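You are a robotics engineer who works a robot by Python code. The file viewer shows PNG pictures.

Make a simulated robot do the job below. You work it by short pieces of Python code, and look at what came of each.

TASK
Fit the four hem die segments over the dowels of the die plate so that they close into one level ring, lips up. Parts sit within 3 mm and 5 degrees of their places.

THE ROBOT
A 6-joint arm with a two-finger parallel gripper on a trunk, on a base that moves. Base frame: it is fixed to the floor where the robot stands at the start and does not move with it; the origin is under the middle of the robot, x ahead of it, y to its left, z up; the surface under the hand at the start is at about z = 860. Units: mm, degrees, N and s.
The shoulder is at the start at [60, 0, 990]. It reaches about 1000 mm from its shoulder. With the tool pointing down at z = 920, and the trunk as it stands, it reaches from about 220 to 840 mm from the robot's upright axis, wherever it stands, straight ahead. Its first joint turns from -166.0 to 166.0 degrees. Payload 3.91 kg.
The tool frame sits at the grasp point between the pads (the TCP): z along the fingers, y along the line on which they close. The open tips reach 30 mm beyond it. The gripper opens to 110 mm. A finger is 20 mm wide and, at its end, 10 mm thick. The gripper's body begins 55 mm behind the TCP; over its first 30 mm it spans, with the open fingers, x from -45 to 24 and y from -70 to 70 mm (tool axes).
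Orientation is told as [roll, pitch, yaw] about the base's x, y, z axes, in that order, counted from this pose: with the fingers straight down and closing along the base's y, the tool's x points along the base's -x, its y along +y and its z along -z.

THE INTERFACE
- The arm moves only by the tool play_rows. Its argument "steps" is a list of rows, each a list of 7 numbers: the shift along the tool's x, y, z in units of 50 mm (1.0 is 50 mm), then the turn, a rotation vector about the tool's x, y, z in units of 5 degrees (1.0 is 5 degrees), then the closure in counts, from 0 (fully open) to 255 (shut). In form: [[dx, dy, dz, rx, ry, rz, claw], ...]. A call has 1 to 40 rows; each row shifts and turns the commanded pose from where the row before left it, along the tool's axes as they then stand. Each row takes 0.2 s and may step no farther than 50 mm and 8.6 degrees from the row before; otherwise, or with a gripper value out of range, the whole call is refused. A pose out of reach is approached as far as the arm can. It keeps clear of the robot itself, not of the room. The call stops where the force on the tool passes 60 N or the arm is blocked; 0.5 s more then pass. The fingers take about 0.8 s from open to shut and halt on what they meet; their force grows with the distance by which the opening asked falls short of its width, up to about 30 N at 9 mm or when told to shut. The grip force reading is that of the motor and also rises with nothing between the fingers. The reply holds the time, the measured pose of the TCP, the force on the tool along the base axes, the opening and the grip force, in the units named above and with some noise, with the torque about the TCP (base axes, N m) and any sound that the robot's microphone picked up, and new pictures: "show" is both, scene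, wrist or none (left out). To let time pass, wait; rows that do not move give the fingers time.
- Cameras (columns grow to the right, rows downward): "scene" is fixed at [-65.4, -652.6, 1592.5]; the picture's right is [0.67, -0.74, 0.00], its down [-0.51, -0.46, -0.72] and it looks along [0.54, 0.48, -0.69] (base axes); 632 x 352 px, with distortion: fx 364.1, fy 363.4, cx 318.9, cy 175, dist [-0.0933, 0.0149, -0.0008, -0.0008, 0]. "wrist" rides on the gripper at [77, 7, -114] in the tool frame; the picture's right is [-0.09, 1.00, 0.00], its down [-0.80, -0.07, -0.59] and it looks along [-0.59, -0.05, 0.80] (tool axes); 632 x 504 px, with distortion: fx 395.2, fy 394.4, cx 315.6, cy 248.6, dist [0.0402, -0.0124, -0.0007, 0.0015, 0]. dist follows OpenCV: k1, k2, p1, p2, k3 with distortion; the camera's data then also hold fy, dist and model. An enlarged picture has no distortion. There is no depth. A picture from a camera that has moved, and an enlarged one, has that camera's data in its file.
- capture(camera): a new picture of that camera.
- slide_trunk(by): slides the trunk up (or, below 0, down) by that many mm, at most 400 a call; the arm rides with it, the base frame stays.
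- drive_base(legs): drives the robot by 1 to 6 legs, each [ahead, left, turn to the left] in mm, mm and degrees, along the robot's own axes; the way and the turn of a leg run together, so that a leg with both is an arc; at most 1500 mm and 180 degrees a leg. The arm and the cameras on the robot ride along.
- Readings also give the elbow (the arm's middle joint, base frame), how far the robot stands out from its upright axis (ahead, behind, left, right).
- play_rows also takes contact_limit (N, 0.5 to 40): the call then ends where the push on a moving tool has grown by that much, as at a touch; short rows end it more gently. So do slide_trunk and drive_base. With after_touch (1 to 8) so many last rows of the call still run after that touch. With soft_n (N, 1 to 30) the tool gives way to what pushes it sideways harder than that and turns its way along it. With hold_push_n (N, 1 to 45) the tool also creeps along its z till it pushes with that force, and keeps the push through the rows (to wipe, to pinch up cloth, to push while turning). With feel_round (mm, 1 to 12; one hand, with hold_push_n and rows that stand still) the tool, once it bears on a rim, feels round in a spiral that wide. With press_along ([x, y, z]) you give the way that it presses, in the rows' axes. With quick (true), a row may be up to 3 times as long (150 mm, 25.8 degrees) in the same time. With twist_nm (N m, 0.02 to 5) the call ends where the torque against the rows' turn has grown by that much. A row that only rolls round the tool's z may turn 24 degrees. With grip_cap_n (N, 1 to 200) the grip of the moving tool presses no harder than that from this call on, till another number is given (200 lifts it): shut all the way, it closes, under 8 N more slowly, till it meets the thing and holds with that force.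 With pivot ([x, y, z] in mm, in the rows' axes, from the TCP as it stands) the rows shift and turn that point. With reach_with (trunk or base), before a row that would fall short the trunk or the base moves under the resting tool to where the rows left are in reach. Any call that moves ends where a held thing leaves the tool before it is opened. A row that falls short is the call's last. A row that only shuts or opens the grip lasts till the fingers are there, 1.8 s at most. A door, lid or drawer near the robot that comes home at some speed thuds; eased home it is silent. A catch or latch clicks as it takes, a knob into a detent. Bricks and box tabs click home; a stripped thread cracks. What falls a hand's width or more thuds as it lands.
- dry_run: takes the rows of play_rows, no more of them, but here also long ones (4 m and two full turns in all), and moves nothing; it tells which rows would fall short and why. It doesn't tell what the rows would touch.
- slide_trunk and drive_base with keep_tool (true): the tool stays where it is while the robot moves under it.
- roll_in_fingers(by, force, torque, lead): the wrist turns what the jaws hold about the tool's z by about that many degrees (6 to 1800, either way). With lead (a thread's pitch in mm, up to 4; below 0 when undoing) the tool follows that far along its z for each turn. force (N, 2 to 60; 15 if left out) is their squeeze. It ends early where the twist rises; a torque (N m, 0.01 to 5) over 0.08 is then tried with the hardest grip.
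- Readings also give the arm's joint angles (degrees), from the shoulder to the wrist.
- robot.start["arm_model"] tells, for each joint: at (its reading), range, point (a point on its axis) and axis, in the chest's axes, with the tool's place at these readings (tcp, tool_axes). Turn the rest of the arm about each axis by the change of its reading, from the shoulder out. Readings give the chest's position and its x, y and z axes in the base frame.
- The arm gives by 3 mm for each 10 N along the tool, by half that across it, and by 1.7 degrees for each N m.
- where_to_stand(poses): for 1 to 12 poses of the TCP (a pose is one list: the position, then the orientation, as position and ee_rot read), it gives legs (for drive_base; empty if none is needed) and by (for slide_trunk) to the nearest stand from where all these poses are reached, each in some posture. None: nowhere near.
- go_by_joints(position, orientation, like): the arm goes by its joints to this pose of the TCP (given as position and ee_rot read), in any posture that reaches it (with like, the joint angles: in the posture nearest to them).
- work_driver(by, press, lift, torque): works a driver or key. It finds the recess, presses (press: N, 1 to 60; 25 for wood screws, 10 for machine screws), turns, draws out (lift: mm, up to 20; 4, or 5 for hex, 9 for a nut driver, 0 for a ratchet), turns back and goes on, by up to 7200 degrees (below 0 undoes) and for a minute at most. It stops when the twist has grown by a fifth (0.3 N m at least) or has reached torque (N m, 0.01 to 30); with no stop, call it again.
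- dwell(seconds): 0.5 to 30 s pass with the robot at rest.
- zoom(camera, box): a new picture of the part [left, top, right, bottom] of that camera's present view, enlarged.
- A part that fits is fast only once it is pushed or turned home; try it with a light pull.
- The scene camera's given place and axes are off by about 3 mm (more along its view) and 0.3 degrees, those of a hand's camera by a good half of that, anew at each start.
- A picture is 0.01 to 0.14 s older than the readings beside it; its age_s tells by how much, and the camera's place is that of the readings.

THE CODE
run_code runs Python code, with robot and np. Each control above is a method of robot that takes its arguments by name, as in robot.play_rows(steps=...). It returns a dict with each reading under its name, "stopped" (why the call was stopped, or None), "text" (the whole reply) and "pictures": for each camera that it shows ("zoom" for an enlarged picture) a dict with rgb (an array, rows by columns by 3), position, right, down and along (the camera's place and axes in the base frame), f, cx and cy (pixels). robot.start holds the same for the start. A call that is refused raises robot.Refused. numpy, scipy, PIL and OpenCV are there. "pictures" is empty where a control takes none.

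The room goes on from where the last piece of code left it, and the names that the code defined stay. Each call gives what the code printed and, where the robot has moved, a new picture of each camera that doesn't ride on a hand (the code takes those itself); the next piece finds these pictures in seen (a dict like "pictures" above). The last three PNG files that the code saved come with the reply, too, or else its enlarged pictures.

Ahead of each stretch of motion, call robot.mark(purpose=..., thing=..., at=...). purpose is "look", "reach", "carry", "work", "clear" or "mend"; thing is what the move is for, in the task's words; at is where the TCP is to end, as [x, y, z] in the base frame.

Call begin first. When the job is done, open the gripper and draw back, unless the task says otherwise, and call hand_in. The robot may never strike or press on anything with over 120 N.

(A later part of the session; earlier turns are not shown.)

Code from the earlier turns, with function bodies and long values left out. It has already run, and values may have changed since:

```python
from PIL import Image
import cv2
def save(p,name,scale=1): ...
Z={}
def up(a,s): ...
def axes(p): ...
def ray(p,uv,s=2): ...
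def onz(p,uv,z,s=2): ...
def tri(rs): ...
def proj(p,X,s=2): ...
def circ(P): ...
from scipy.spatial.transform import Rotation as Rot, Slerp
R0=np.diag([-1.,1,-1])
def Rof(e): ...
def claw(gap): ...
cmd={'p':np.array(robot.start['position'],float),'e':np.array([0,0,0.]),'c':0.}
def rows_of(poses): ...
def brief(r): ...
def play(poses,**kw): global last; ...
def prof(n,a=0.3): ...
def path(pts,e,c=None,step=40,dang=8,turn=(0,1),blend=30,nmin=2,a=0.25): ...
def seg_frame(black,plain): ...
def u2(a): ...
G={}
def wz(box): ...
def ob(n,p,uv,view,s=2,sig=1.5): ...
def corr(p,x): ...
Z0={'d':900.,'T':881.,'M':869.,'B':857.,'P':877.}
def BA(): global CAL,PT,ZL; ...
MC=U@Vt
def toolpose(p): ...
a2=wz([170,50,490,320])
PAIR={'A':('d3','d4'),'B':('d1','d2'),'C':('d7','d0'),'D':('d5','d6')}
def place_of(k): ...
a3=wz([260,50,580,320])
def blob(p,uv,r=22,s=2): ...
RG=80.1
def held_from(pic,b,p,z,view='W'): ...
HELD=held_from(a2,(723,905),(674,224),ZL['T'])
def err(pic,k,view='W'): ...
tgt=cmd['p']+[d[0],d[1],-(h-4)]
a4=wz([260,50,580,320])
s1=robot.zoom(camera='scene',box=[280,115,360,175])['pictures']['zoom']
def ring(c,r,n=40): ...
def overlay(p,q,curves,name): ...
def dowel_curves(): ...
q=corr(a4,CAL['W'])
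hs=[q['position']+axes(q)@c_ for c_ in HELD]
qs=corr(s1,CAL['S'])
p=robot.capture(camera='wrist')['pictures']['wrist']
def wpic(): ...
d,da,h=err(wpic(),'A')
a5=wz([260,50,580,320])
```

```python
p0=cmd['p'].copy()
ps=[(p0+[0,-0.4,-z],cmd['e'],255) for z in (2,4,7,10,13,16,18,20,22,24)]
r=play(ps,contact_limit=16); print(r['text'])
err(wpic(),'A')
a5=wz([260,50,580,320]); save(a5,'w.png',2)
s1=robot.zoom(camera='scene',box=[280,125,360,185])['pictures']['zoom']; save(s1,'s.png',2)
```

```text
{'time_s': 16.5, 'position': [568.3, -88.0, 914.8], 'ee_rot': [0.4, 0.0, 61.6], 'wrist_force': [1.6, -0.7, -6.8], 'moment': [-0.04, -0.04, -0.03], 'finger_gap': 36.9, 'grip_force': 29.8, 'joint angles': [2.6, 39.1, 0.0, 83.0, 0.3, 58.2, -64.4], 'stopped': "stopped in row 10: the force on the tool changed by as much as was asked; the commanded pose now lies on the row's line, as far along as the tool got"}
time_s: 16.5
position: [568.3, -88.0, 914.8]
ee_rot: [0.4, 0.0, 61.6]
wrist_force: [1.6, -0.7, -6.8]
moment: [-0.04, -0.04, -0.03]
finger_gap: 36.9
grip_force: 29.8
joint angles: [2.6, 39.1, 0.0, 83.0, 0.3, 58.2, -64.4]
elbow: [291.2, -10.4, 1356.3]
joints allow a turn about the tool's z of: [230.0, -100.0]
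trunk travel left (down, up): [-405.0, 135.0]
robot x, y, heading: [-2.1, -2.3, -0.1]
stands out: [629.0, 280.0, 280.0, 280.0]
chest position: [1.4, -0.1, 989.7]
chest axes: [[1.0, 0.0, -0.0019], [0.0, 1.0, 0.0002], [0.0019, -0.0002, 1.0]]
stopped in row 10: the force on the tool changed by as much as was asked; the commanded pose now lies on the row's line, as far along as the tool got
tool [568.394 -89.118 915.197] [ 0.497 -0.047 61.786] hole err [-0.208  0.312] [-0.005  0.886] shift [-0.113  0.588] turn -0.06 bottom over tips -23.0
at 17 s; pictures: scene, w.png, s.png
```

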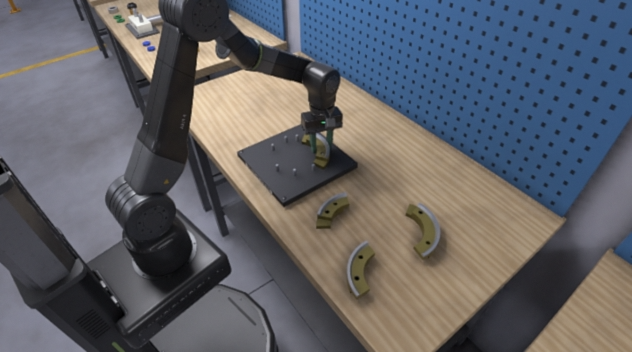

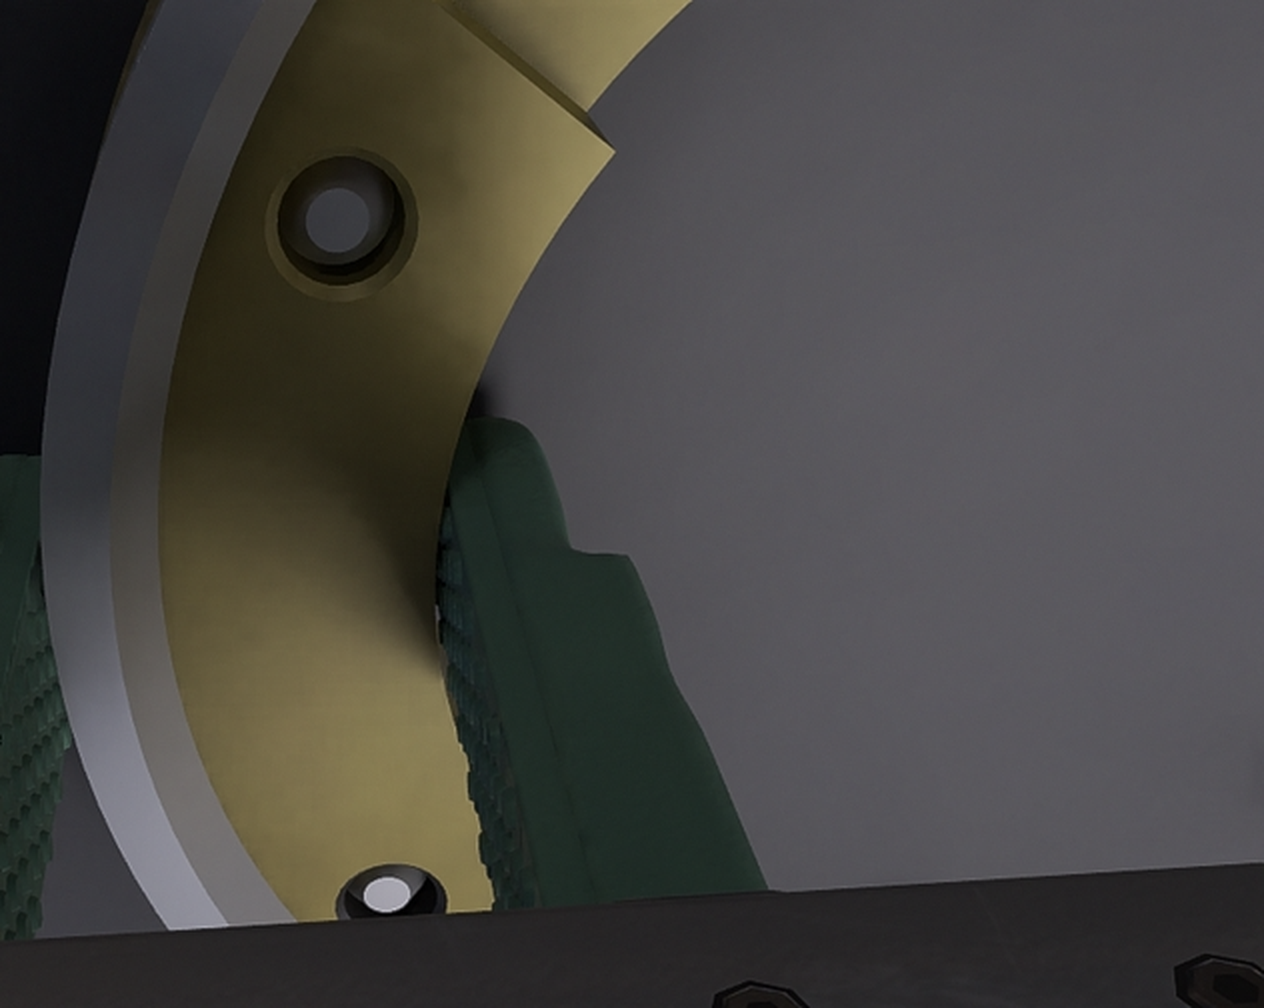

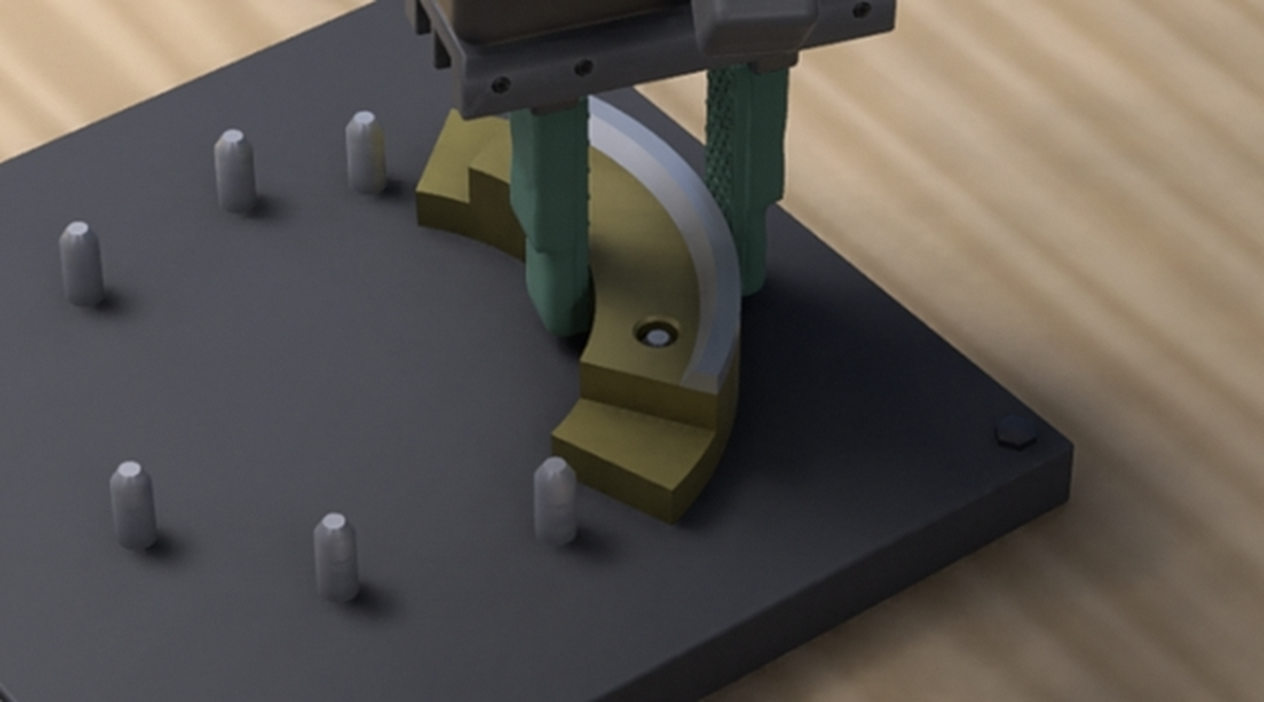

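```python
Z0['U']=906.
ob('d4',a5,(337.5,220),'w5',sig=1); ob('d3',a5,(387,894),'w5',sig=1)
ob('U_Ap',a5,(341.5,224),'w5'); ob('U_Ap',s1,(656,331),'S'); ob('U_Ain',a5,(615,151),'w5'); ob('U_Ain',s1,(581,360),'S')
BA()
for k in 'BCD':
    cc,a=seg_frame(PT[f'T_{k}b'],PT[f'T_{k}p']); G[k]=(cc+RG*u2(a),a); print(k,G[k],place_of(k))
cmd['e']=np.array([0,0,61.6])
p0=cmd['p'].copy()
robot.mark(purpose='clear',thing='hem die segment with two low tongues',at=[p0[0],p0[1],975])
play([(p0,cmd['e'],claw(64))])
g,a=G['B']
ps=path([[p0[0],p0[1],985],[g[0],g[1],985],[g[0],g[1],945]],[0,0,a-90],step=35,turn=(.17,.92),blend=30)
robot.mark(purpose='reach',thing='shortest hem die segment',at=[g[0],g[1],895])
play(ps)
b1=wz([170,20,500,290]); save(b1,'w.png',2); print(toolpose(b1),cmd)
print(proj(corr(b1,CAL['W']),[PT['T_Bb'],PT['T_Bp']]))
s1=robot.zoom(camera='scene',box=[280,125,360,185])['pictures']['zoom']; save(s1,'s.png',2)
```

```text
cost 17.053786938257353 182 max 1.341796068558658
{'S': array([-0.915, -2.059,  3.915,  0.009, -0.045,  0.064]), 'W': array([ 0.202,  0.275,  1.053, -0.228, -0.224, -0.161]), 'w0': array([ 0.035,  0.37 ,  0.923, -0.268, -0.285, -0.166]), 'w1': array([ 0.346,  0.162,  1.279, -0.214, -0.191, -0.181]), 'w2': array([ 0.202,  0.275,  1.053, -0.228, -0.224, -0.161]), 'w3': array([-0.076,  0.026,  0.884, -0.204, -0.247, -0.169]), 'w5': array([ 0.511,  0.552,  1.14 , -0.255, -0.201, -0.148])}
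sd [1.895 1.946 1.855 0.095 0.108 0.097 0.564 1.108 1.52  0.098 0.086 0.103]
{'d': np.float64(904.15), 'T': np.float64(886.3), 'M': np.float64(873.99), 'B': np.float64(862.47), 'P': np.float64(881.84), 'U': np.float64(906.23)} [1.881 1.908 1.925 1.942 1.951 1.914]
B (array([ 413.419, -257.279]), np.float64(93.50095163242224)) (array([543.649,  13.56 ]), np.float64(54.93871515075321))
C (array([ 529.432, -485.702]), np.float64(-48.861678394019066)) (array([432.413,  -5.46 ]), np.float64(144.6966381708692))
D (array([ 317.225, -415.411]), np.float64(119.00404437766628)) (array([ 461.281, -123.007]), np.float64(-117.03799077610851))
{'time_s': 17.9, 'position': [566.2, -89.3, 913.9], 'ee_rot': [0.2, 0.2, 61.6], 'wrist_force': [-0.7, 0.6, 0.0], 'moment': [0.0, 0.01, 0.02], 'finger_gap': 63.6, 'grip_force': 0.0, 'joint angles': [2.6, 39.1, 0.0, 83.3, -0.1, 57.7, -64.1], 'stopped': None}
{'time_s': 20.9, 'position': [409.9, -259.0, 942.7], 'ee_rot': [-0.1, -0.1, 3.6], 'wrist_force': [0.7, -0.6, -0.6], 'moment': [0.0, -0.01, 0.0], 'finger_gap': 63.6, 'grip_force': 0.0, 'joint angles': [27.8, 28.2, 0.0, 96.0, -0.1, 55.7, -31.3], 'stopped': None}
(array([ 410.54 , -259.391,  943.802]), array([-0.099,  0.019,  3.657])) {'p': array([ 413.419, -257.279,  945.   ]), 'e': array([0.   , 0.   , 3.501]), 'c': 106.63636363636364}
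[[537.335 416.187]
 [562.921 676.1  ]]
at 21 s; pictures: scene, w.png, s.png
```

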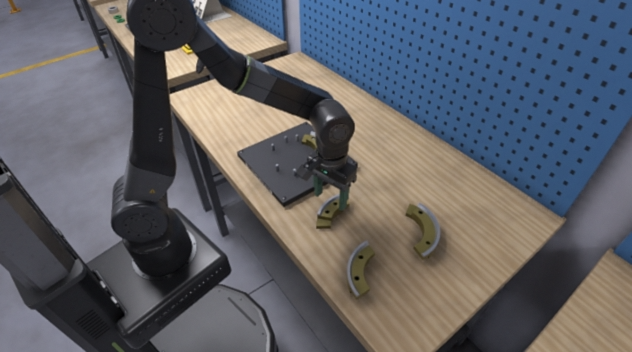

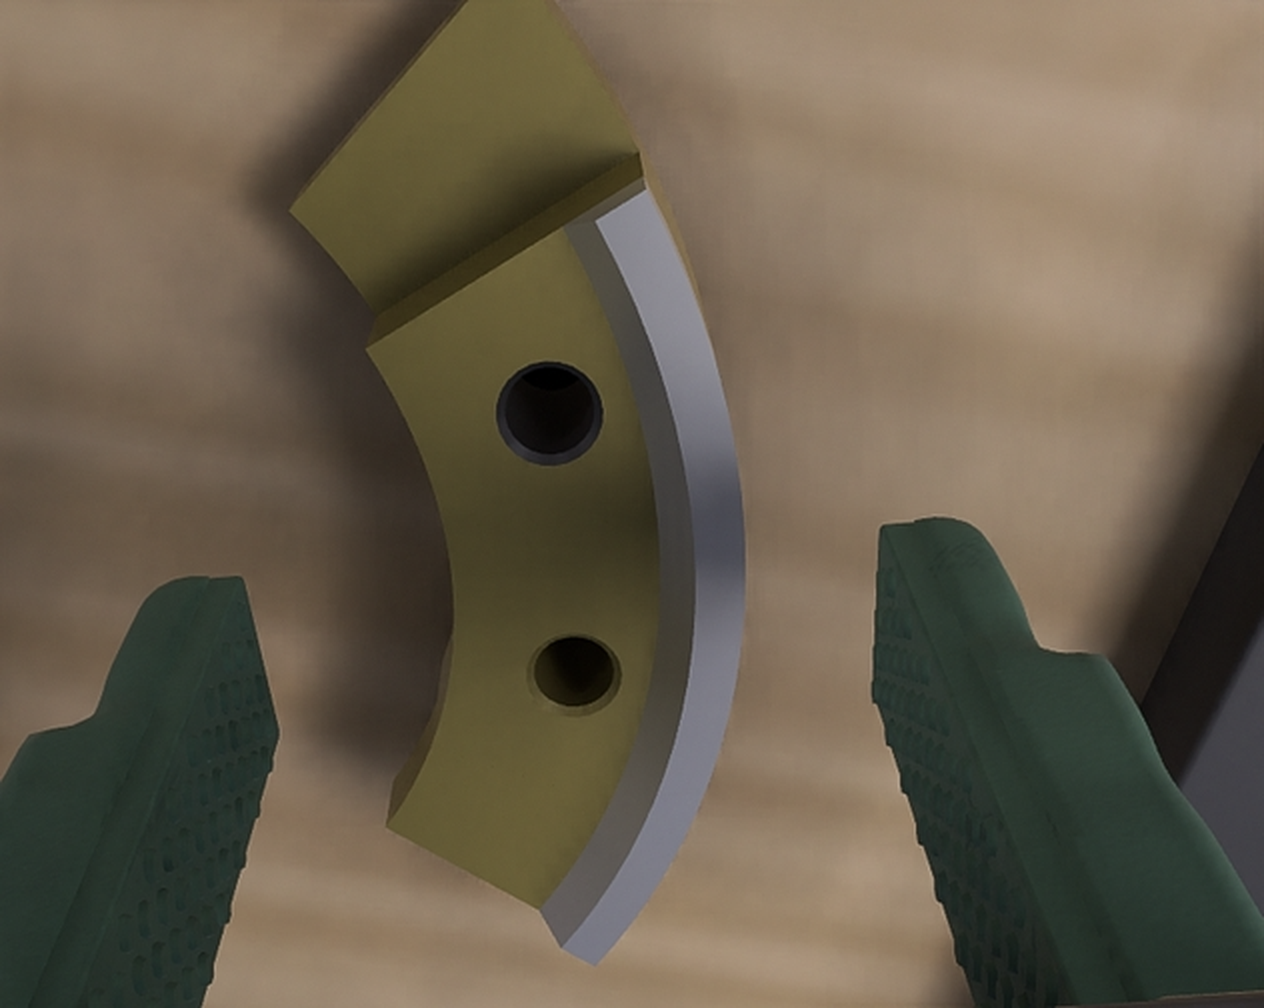

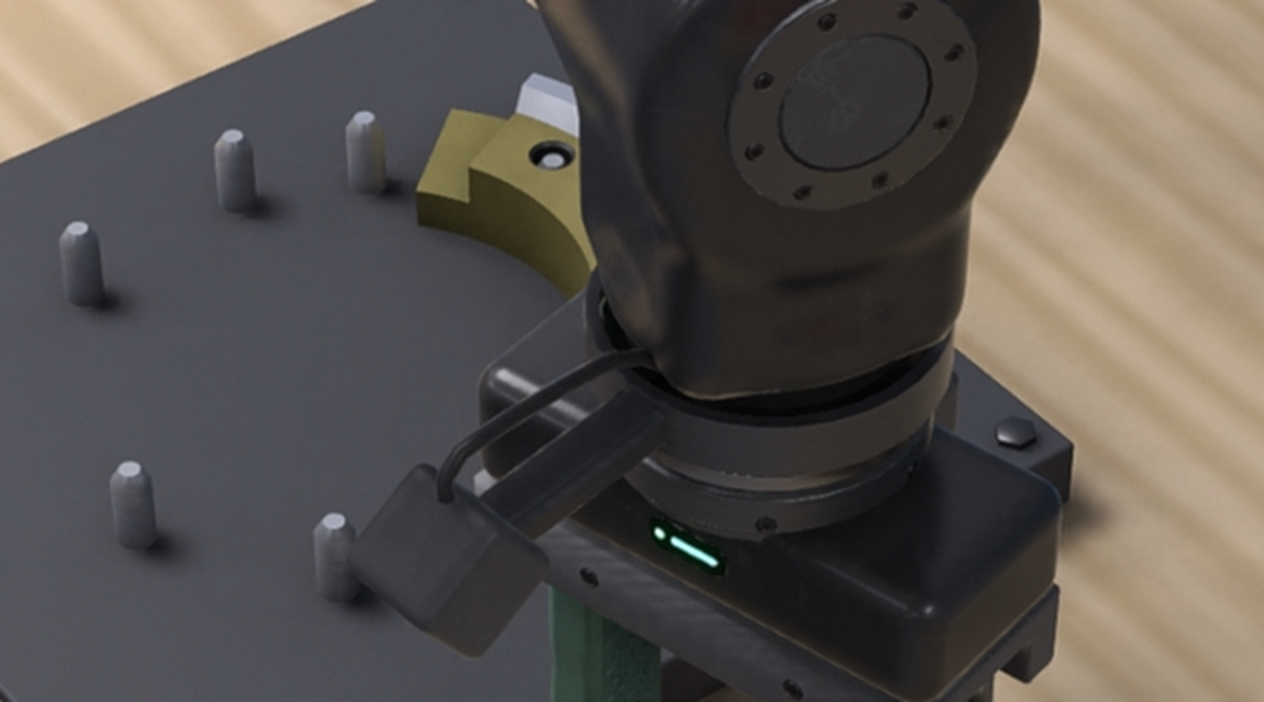

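```python
ob('T_Bb',b1,(549.5,413),'w6'); ob('T_Bp',b1,(575,673.5),'w6'); ob('T_Bin',b1,(386,825),'w6')
ob('T_Bin2',b1,(366,348),'w6'); ob('T_Bin2',Z['B'],(615,1160-702),'S'); ob('M_Bin',b1,(290,211),'w6'); ob('M_Bin',Z['B'],(607,1270-702),'S')
BA()
def toolpose(p,view='W'):
    R=axes(p)@MC.T; q=corr(p,CAL[view])
    return q['position']-R@np.array([77,7.4,-113.]),Rot.from_matrix(R@R0).as_euler('xyz',degrees=True)
ZG=toolpose(a2)[0][2]; print(ZG)
def grasp(pic,view,k,thing):
    cc,a=seg_frame(PT[f'T_{k}b'],PT[f'T_{k}p']); g=cc+RG*u2(a)
    tp,te=toolpose(pic,view); d=g-tp[:2]; da=(a-90-te[2]+90)%180-90; print(g,a,tp,te,d,da)
    assert np.linalg.norm(d)<9 and abs(da)<5
    tgt=cmd['p']+[d[0],d[1],ZG-tp[2]]; e=cmd['e']+[0,0,da]
    ps=path([tgt+[0,0,22],tgt],e,step=18,blend=12,turn=(0,.6))
    robot.mark(purpose='reach',thing=thing,at=[g[0],g[1],894])
    play(ps+[(tgt,e,cmd['c']),(tgt,e,255)])
grasp(b1,'w6','B','shortest hem die segment')
b2=wz([170,50,490,320]); save(b2,'w.png',2); print(toolpose(b2))
```

```text
cost 19.948989962688866 202 max 1.4022972286722908
{'S': array([-2.163, -2.642,  3.818, -0.022,  0.026,  0.181]), 'W': array([-0.15 ,  0.301,  1.489, -0.238, -0.238, -0.062]), 'w0': array([-0.186,  0.414,  1.347, -0.288, -0.275, -0.055]), 'w1': array([ 0.156,  0.055,  1.733, -0.203, -0.188, -0.074]), 'w2': array([-0.15 ,  0.301,  1.489, -0.238, -0.238, -0.062]), 'w3': array([-0.449,  0.02 ,  1.322, -0.209, -0.267, -0.07 ]), 'w5': array([ 0.167,  0.612,  1.585, -0.268, -0.215, -0.048]), 'w6': array([-0.442,  0.414,  1.479, -0.252, -0.276, -0.073])}
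sd [1.709 1.827 1.786 0.089 0.098 0.08  0.499 1.103 1.498 0.093 0.085 0.089]
{'d': np.float64(903.86), 'T': np.float64(885.58), 'M': np.float64(873.28), 'B': np.float64(861.76), 'P': np.float64(881.29), 'U': np.float64(905.87)} [1.854 1.846 1.862 1.882 1.905 1.884]
895.7494804383323
[ 413.726 -256.57 ] 93.56461311581795 [ 410.889 -260.044  943.543] [-0.099  0.019  3.657] [2.837 3.474] -0.09279769568119889
{'time_s': 23.0, 'position': [414.2, -254.5, 896.3], 'ee_rot': [-0.1, 0.0, 3.6], 'wrist_force': [0.0, 0.2, 1.7], 'moment': [-0.03, -0.01, 0.01], 'finger_gap': 37.4, 'grip_force': 30.2, 'joint angles': [27.0, 33.1, 0.0, 98.2, -0.1, 48.6, -30.5], 'stopped': None}
(array([ 416.32 , -255.386,  897.201]), array([-0.04 ,  0.062,  3.696]))
at 23 s; pictures: scene, w.png
```

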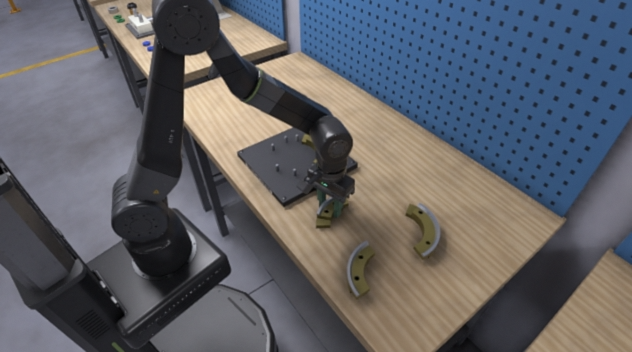

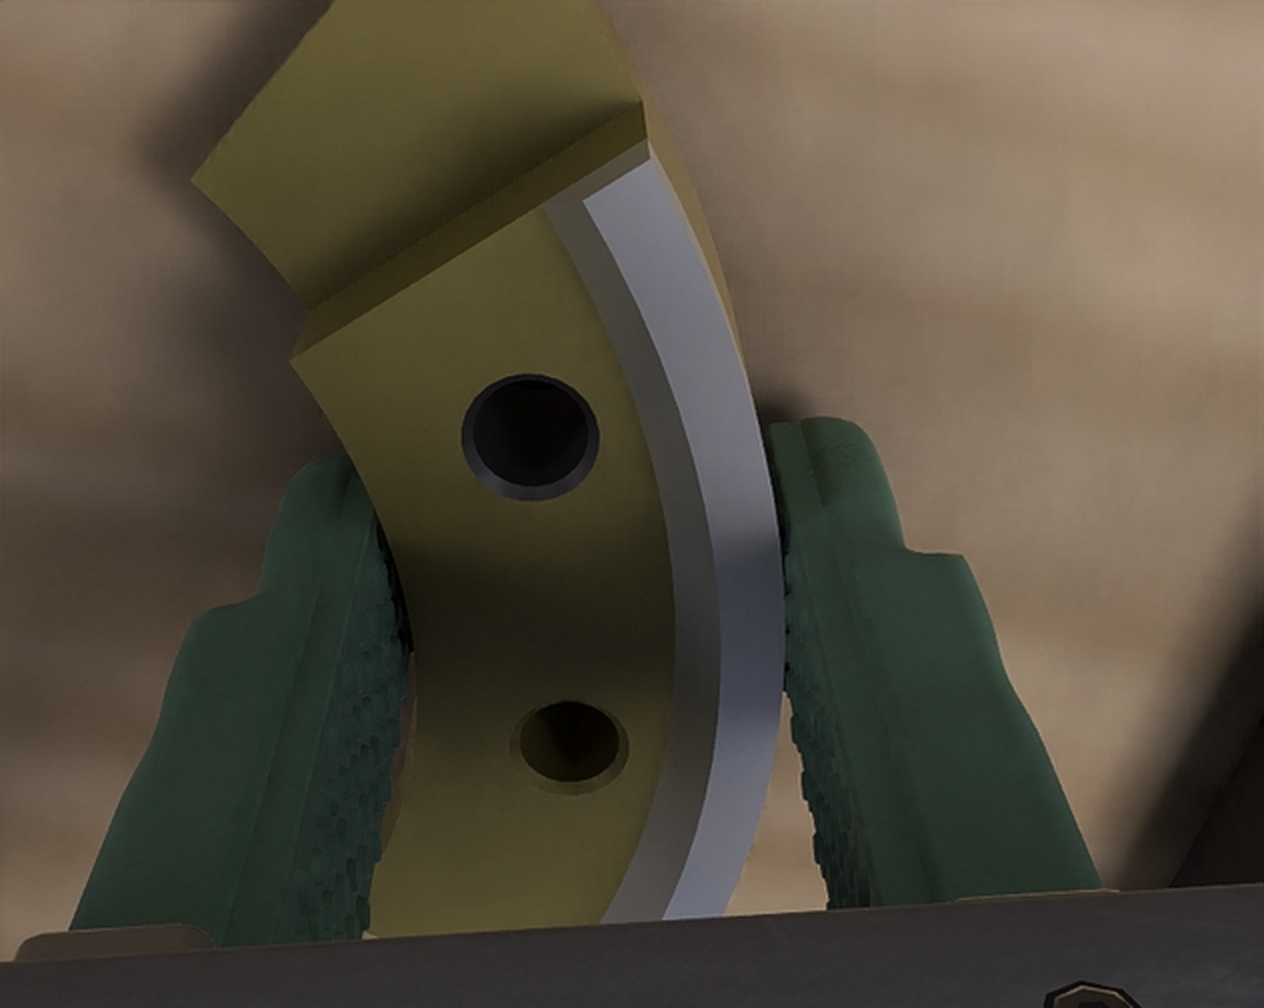

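```python
HELD=held_from(b2,(530.5,437),(569,747.5),ZL['T']); print(np.linalg.norm(HELD[0]-HELD[1]))
d,da,h=err(b2,'B'); t,a=place_of('B')
v=cmd['p'][:2]+d-50*u2(a)
robot.mark(purpose='carry',thing='shortest hem die segment',at=[t[0],t[1],915])
play(path([[cmd['p'][0],cmd['p'][1],975],[v[0],v[1],970]],cmd['e']+[0,0,da],step=32,turn=(.15,1),blend=30))
b3=wz([190,50,510,320]); save(b3,'w.png',2); err(b3,'B')
print([(i,proj(corr(b3,CAL['W']),PT[f'd{i}'])) for i in range(8)])
```

```text
35.377869744903286
tool [ 416.32  -255.386  897.201] [-0.04   0.062  3.696] hole err [130.479 280.088] [123.793 257.507] shift [128.67  267.222] turn -39.1 bottom over tips -42.2
{'time_s': 26.1, 'position': [513.3, -26.8, 970.6], 'ee_rot': [0.0, 0.0, -35.6], 'wrist_force': [-0.7, 0.2, -5.8], 'moment': [0.01, 0.01, 0.03], 'finger_gap': 37.4, 'grip_force': 29.9, 'joint angles': [-4.9, 27.9, 0.0, 90.9, -0.1, 61.2, 40.5], 'stopped': None}
tool [514.457 -28.508 969.545] [ -0.048  -0.116 -35.414] hole err [30.657 40.253] [30.354 40.477] shift [30.505 40.366] turn 0.01 bottom over tips 30.2
[(0, array([[ 639.632, -199.032]])), (1, array([[896.522, 216.941]])), (2, array([[880.222, 482.846]])), (3, array([[670.469, 764.65 ]])), (4, array([[201.345, 850.622]])), (5, array([[-121.274,  689.033]])), (6, array([[-335.141,  330.61 ]])), (7, array([[-251.23 , -104.899]]))]
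at 26 s; pictures: scene, w.png
```

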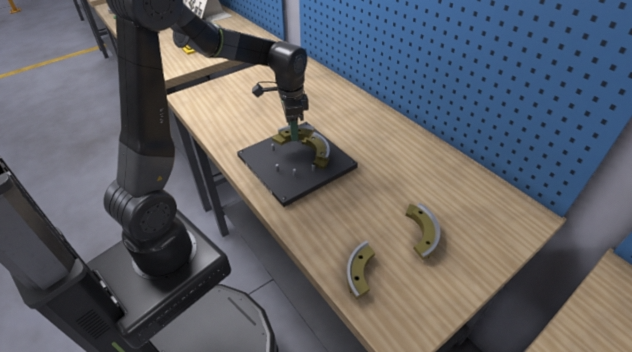

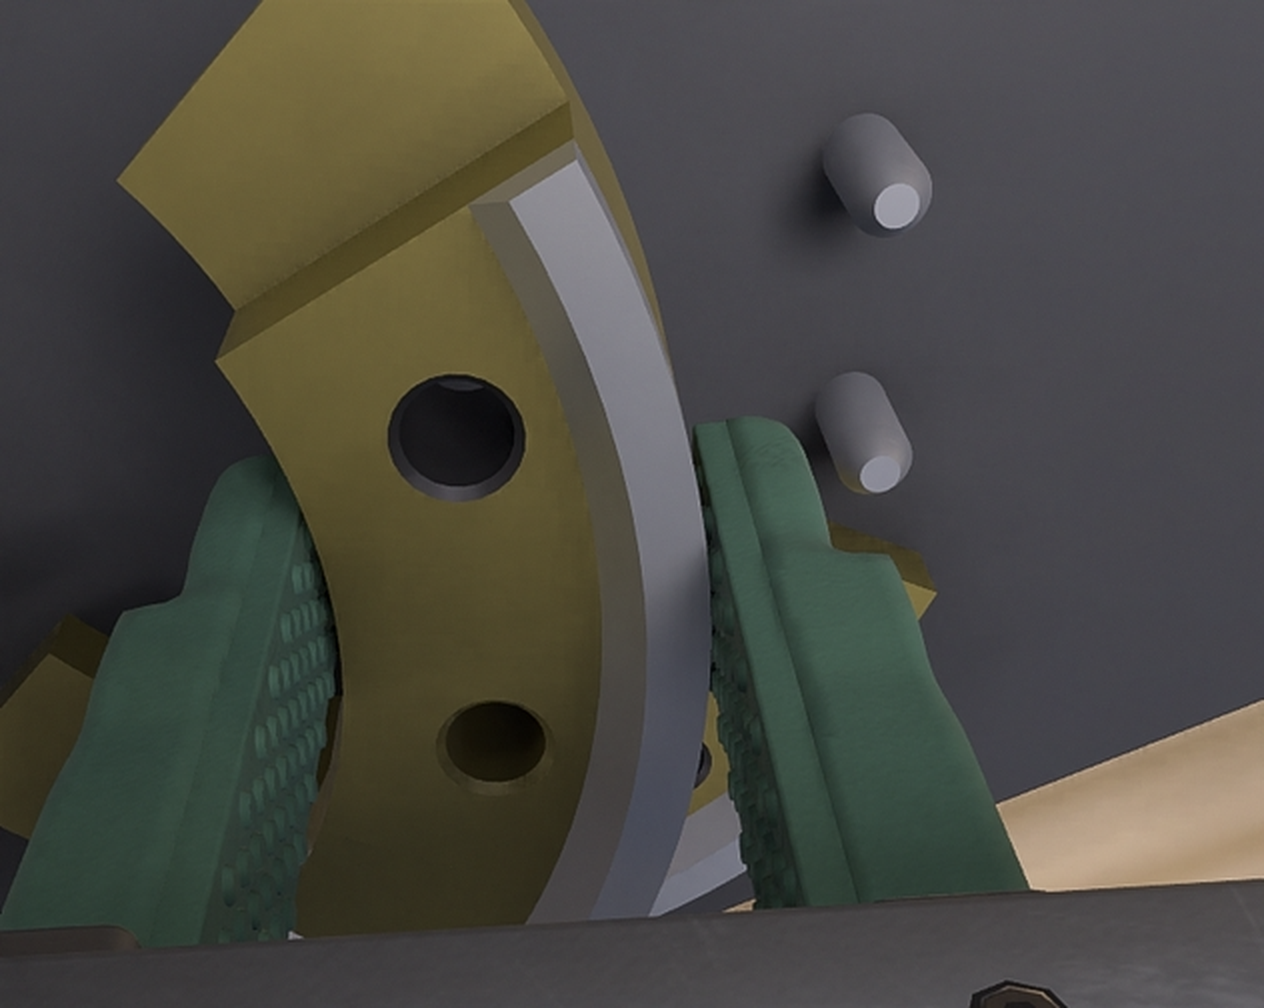

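```python
for n,uv in [('d1',(897,205)),('d2',(880,473))]:
    b=blob(b3,uv,r=14); print(b); ob(n,b3,b if np.linalg.norm(b-uv)<3 else uv,'w7',sig=1)
BA()
for k in 'ABCD': print(k,np.linalg.norm(PT[PAIR[k][0]]-PT[PAIR[k][1]]),np.linalg.norm(PT[f'T_{k}b']-PT[f'T_{k}p']))
HELD=held_from(b2,(530.5,437),(569,747.5),ZL['T']); print(np.linalg.norm(HELD[0]-HELD[1]))
err(b3,'B'); err(b3,'B','w7')
q=corr(b3,CAL['W']); print(proj(q,[q['position']+axes(q)@c_ for c_ in HELD]))
```

```text
[896.565 205.357]
[880.681 473.013]
cost 21.597291063871214 212 max 1.4056596523004337
{'S': array([-1.281, -2.702,  4.3  , -0.031, -0.045,  0.12 ]), 'W': array([ 0.203,  0.562,  1.95 , -0.187, -0.191, -0.119]), 'w0': array([ 0.207,  0.602,  1.712, -0.218, -0.217, -0.124]), 'w1': array([ 0.625,  0.256,  2.204, -0.143, -0.122, -0.132]), 'w2': array([ 0.203,  0.562,  1.95 , -0.187, -0.191, -0.119]), 'w3': array([-0.163,  0.35 ,  1.839, -0.168, -0.229, -0.13 ]), 'w5': array([ 0.492,  0.862,  2.06 , -0.215, -0.171, -0.104]), 'w6': array([-0.133,  0.543,  1.912, -0.183, -0.235, -0.128]), 'w7': array([ 0.198,  0.784,  2.003, -0.218, -0.194, -0.111])}
sd [1.629 1.814 1.752 0.087 0.088 0.072 0.4   1.088 1.473 0.088 0.08  0.082]
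{'d': np.float64(903.33), 'T': np.float64(885.13), 'M': np.float64(872.82), 'B': np.float64(861.31), 'P': np.float64(880.83), 'U': np.float64(905.44)} [1.83  1.827 1.842 1.861 1.887 1.868]
A 75.56999782024437 76.08646520650255
B 35.010032952399264 35.074919252069584
C 93.89315514452534 94.1514007586015
D 55.894931912644076 55.88127886716265
35.405542334127645
tool [515.054 -28.555 969.33 ] [ -0.048  -0.116 -35.414] hole err [29.753 40.9  ] [29.452 41.159] shift [29.601 41.033] turn 0.06 bottom over tips 30.2
tool [515.054 -28.555 969.33 ] [ -0.048  -0.116 -35.414] hole err [29.549 41.085] [29.251 41.349] shift [29.398 41.22 ] turn 0.07 bottom over tips 30.4
[[456.693 436.759]
 [495.198 747.301]]
at 26 s; pictures: none, as the robot has not moved
```

```python
q=corr(b2,CAL['W'])
pk={'T_Bb':(530.5,437),'T_Bp':(569,747.5),'T_Bin2':(290,360),'T_Bin':(363,931),'M_Bin':(191,180)}
X={n:onz(q,uv,PT[n][2]) for n,uv in pk.items()}
for n in pk: print(n,X[n]-PT[n])
import itertools
for m,n in itertools.combinations(pk,2): print(m,n,round(np.linalg.norm(X[m]-X[n]),2),round(np.linalg.norm(PT[m]-PT[n]),2))
```

```text
T_Bb [1.038 2.148 0.   ]
T_Bp [1.352 2.39  0.   ]
T_Bin2 [1.315 2.066 0.   ]
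T_Bin [3.478 4.892 0.   ]
M_Bin [1.324 1.819 0.   ]
T_Bb T_Bp 35.4 35.07
T_Bb T_Bin2 22.26 22.28
T_Bb T_Bin 65.22 63.94
T_Bb M_Bin 38.13 38.02
T_Bp T_Bin2 49.02 48.83
T_Bp T_Bin 35.82 36.15
T_Bp M_Bin 65.3 64.99
T_Bin2 T_Bin 69.15 67.1
T_Bin2 M_Bin 19.6 19.49
T_Bin M_Bin 82.58 80.22
at 26 s; pictures: none, as the robot has not moved
```

```python
HELD=[c_*0.996 for c_ in HELD]
d,da,h=err(b3,'B','w7')
tgt=cmd['p']+[d[0],d[1],-(h-5)]
play(path([tgt+[0,0,13],tgt],cmd['e']+[0,0,da],step=16,blend=10))
b4=wz([190,50,510,320]); save(b4,'w.png',2); d,da,h=err(b4,'B','w7')
play(path([cmd['p']+[d[0]*.9,d[1]*.9,-(h-1)]],cmd['e']+[0,0,da],step=5))
d,da,h=err(wpic(),'B','w7')
```

```text
tool [515.054 -28.555 969.33 ] [ -0.048  -0.116 -35.414] hole err [29.714 40.917] [29.532 41.099] shift [29.621 41.012] turn 0.07 bottom over tips 30.9
{'time_s': 27.5, 'position': [545.8, 13.9, 944.2], 'ee_rot': [-0.1, 0.0, -35.5], 'wrist_force': [-0.3, 0.3, -6.0], 'moment': [0.0, 0.02, 0.03], 'finger_gap': 37.4, 'grip_force': 30.3, 'joint angles': [-9.4, 33.4, 0.0, 87.2, -0.1, 59.3, 44.9], 'stopped': None}
tool [547.116  13.133 944.17 ] [ -0.1    -0.068 -35.303] hole err [-2.317 -0.734] [-2.539 -0.608] shift [-2.427 -0.673] turn -0.04 bottom over tips 5.7
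{'time_s': 28.2, 'position': [543.6, 14.6, 938.4], 'ee_rot': [-0.1, 0.0, -35.5], 'wrist_force': [0.8, -1.0, -6.2], 'moment': [0.01, -0.04, 0.0], 'finger_gap': 37.4, 'grip_force': 29.9, 'joint angles': [-9.4, 33.6, 0.0, 87.9, -0.1, 58.4, 44.9], 'stopped': None}
tool [543.557  11.507 938.789] [ -0.162  -0.075 -35.414] hole err [1.231 0.868] [1.049 1.05 ] shift [1.138 0.963] turn 0.07 bottom over tips 0.3
at 28 s; pictures: scene, w.png
```

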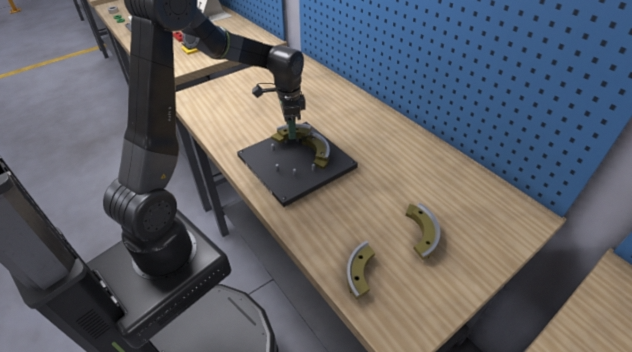

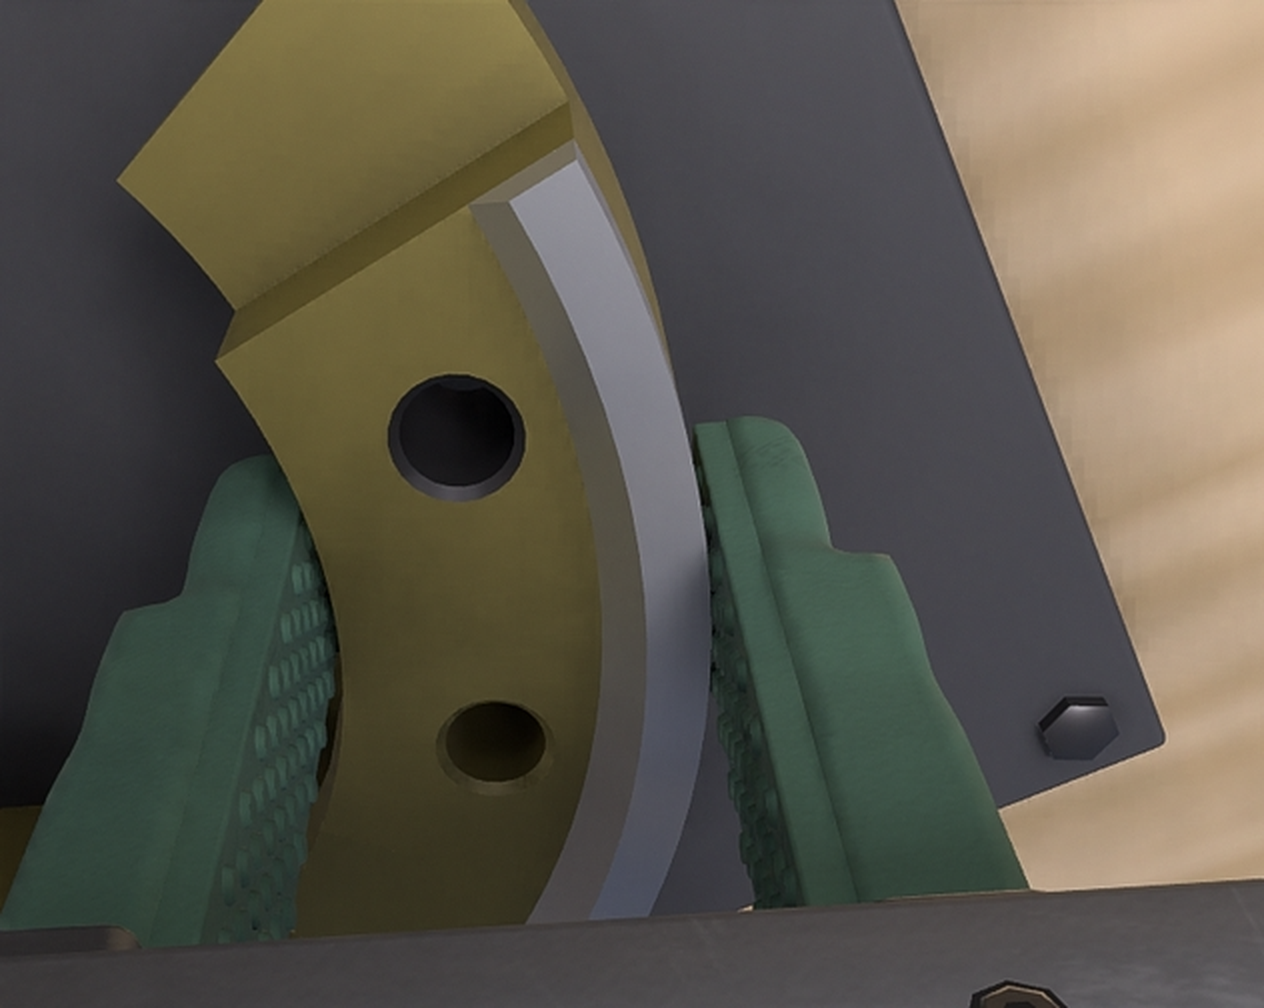

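```python
p0=cmd['p'].copy(); e0=cmd['e'].copy()
ps=[(p0+[d[0]*.5,d[1]*.5,-z],e0,255) for z in (1.5,3,4.5,6,7.5,9.5,12,15,18,21,23,25,27,29,31)]
r=play(ps,contact_limit=15)
err(wpic(),'B','w7')
b5=wz([190,50,510,320]); save(b5,'w.png',2)
s1=robot.zoom(camera='scene',box=[262,115,342,175])['pictures']['zoom']; save(s1,'s.png',2)
```

```text
{'time_s': 31.6, 'position': [542.9, 15.7, 916.8], 'ee_rot': [-0.2, 0.0, -35.5], 'wrist_force': [-1.8, 2.1, -3.9], 'moment': [-0.03, 0.04, 0.0], 'finger_gap': 37.4, 'grip_force': 29.9, 'joint angles': [-9.4, 35.7, 0.0, 88.8, -0.2, 55.5, 45.0], 'stopped': "stopped in row 14: the force on the tool changed by as much as was asked; the commanded pose now lies on the row's line, as far along as the tool got"}
tool [545.323  12.159 917.245] [ -0.196  -0.113 -35.365] hole err [-0.53   0.241] [-0.73   0.398] shift [-0.63   0.321] turn 0.02 bottom over tips -21.2
at 32 s; pictures: scene, w.png, s.png
```

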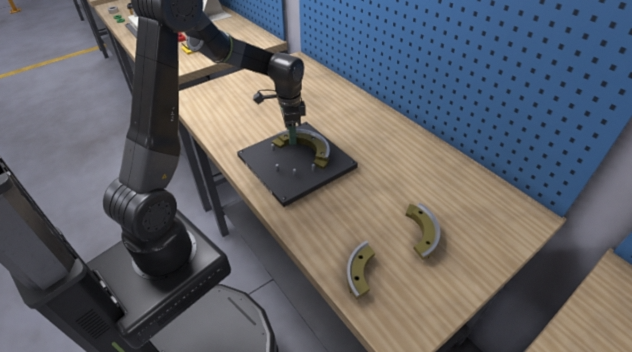

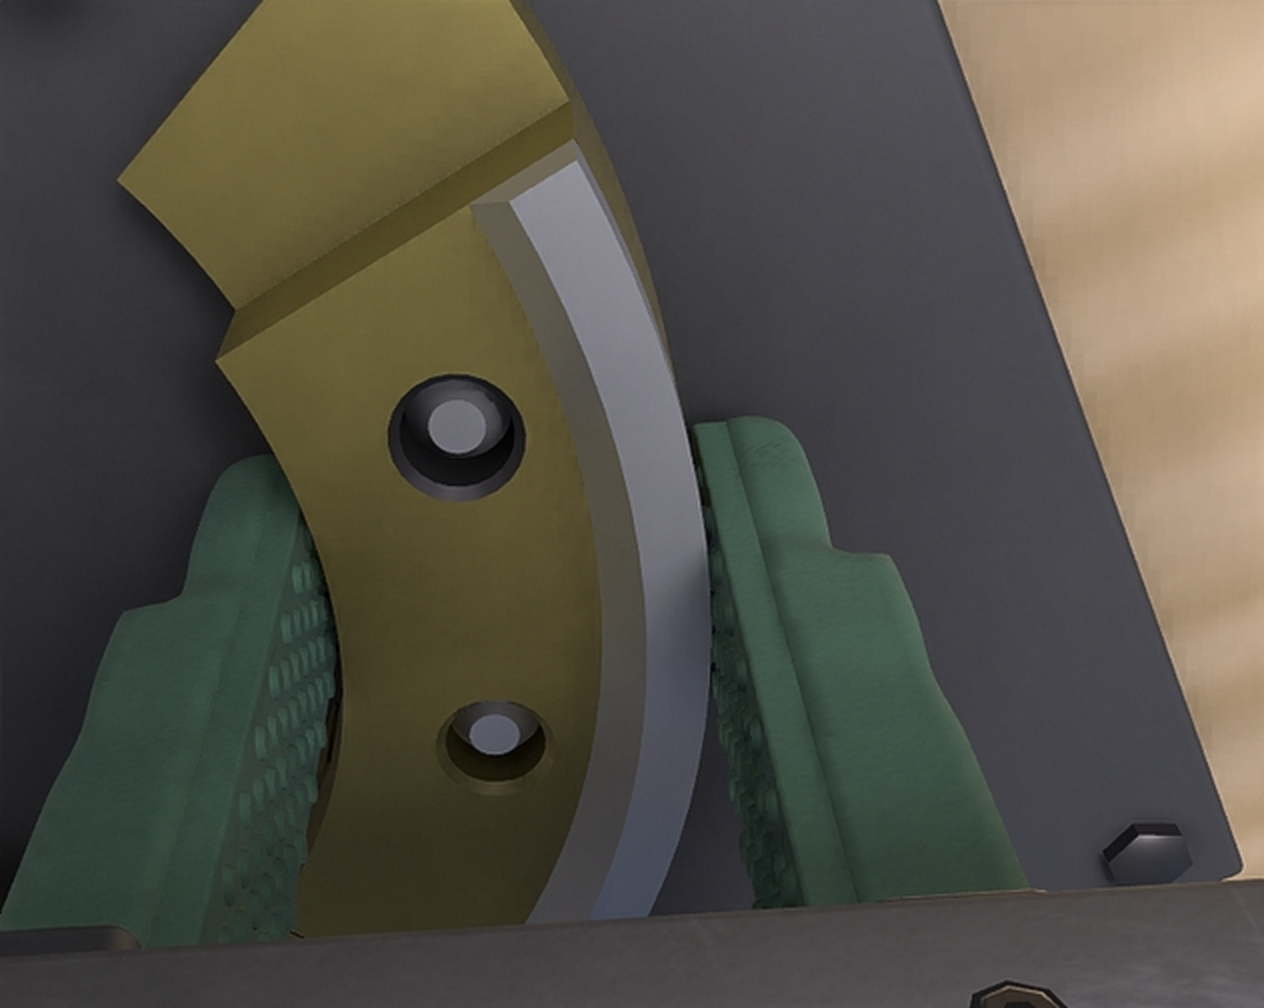

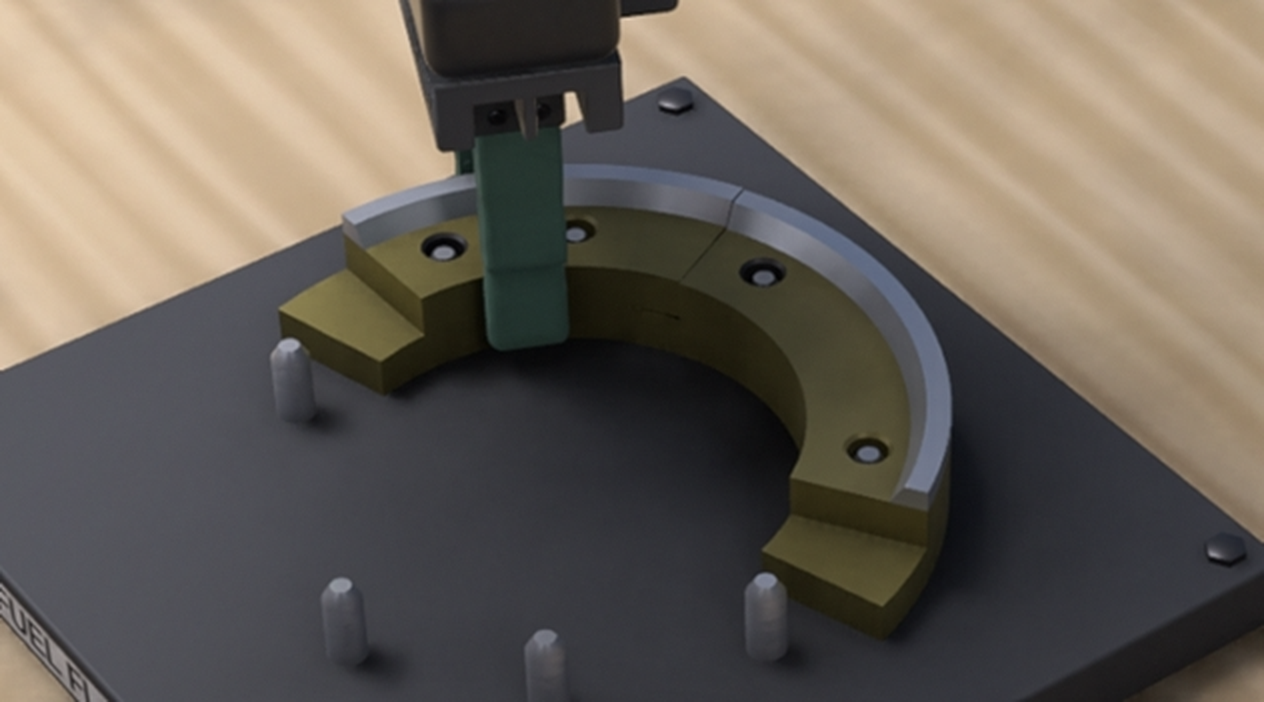

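```python
ob('d1',b5,(457,426.5),'w8',sig=1); ob('d2',b5,(494,734),'w8',sig=1)
ob('U_Bb',b5,(457,437),'w8'); ob('U_Bb',s1,(443,246),'S'); ob('U_Bin',b5,(216,360),'w8'); ob('U_Bin',s1,(421,296),'S')
cmd['e']=np.array([0,0,-35.55])
p0=cmd['p'].copy()
robot.mark(purpose='clear',thing='shortest hem die segment',at=[p0[0],p0[1],980])
play([(p0,cmd['e'],claw(64))])
g,a=G['C']
ps=path([[p0[0],p0[1],990],[g[0],g[1],990],[g[0],g[1],950]],[0,0,a+90],step=42,turn=(.12,.92),blend=30)
robot.mark(purpose='reach',thing='longest hem die segment',at=[g[0],g[1],895])
play(ps)
c1=wz([170,0,510,290]); save(c1,'w.png',2); print(toolpose(c1),cmd)
print(proj(corr(c1,CAL['W']),[PT['T_Cb'],PT['T_Cp']]))
```

```text
{'time_s': 32.4, 'position': [545.1, 12.4, 915.7], 'ee_rot': [-0.2, 0.0, -35.5], 'wrist_force': [0.3, 0.3, 0.4], 'moment': [-0.02, 0.0, 0.01], 'finger_gap': 64.5, 'grip_force': 0.0, 'joint angles': [-9.4, 35.9, 0.0, 88.8, -0.2, 55.4, 44.9], 'stopped': None}
{'time_s': 36.8, 'position': [531.3, -489.5, 949.1], 'ee_rot': [0.2, -0.2, 41.0], 'wrist_force': [0.0, -0.7, -0.1], 'moment': [0.05, 0.02, -0.01], 'finger_gap': 64.5, 'grip_force': 0.0, 'joint angles': [40.6, 56.1, 0.0, 44.5, 0.1, 79.4, -81.6], 'stopped': None}
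(array([ 531.794, -488.907,  949.03 ]), array([ 0.152, -0.135, 40.953])) {'p': array([ 529.432, -485.702,  950.   ]), 'e': array([ 0.   ,  0.   , 41.138]), 'c': 106.63636363636364}
[[719.232 820.186]
 [703.17  149.955]]
at 37 s; pictures: scene, w.png
```

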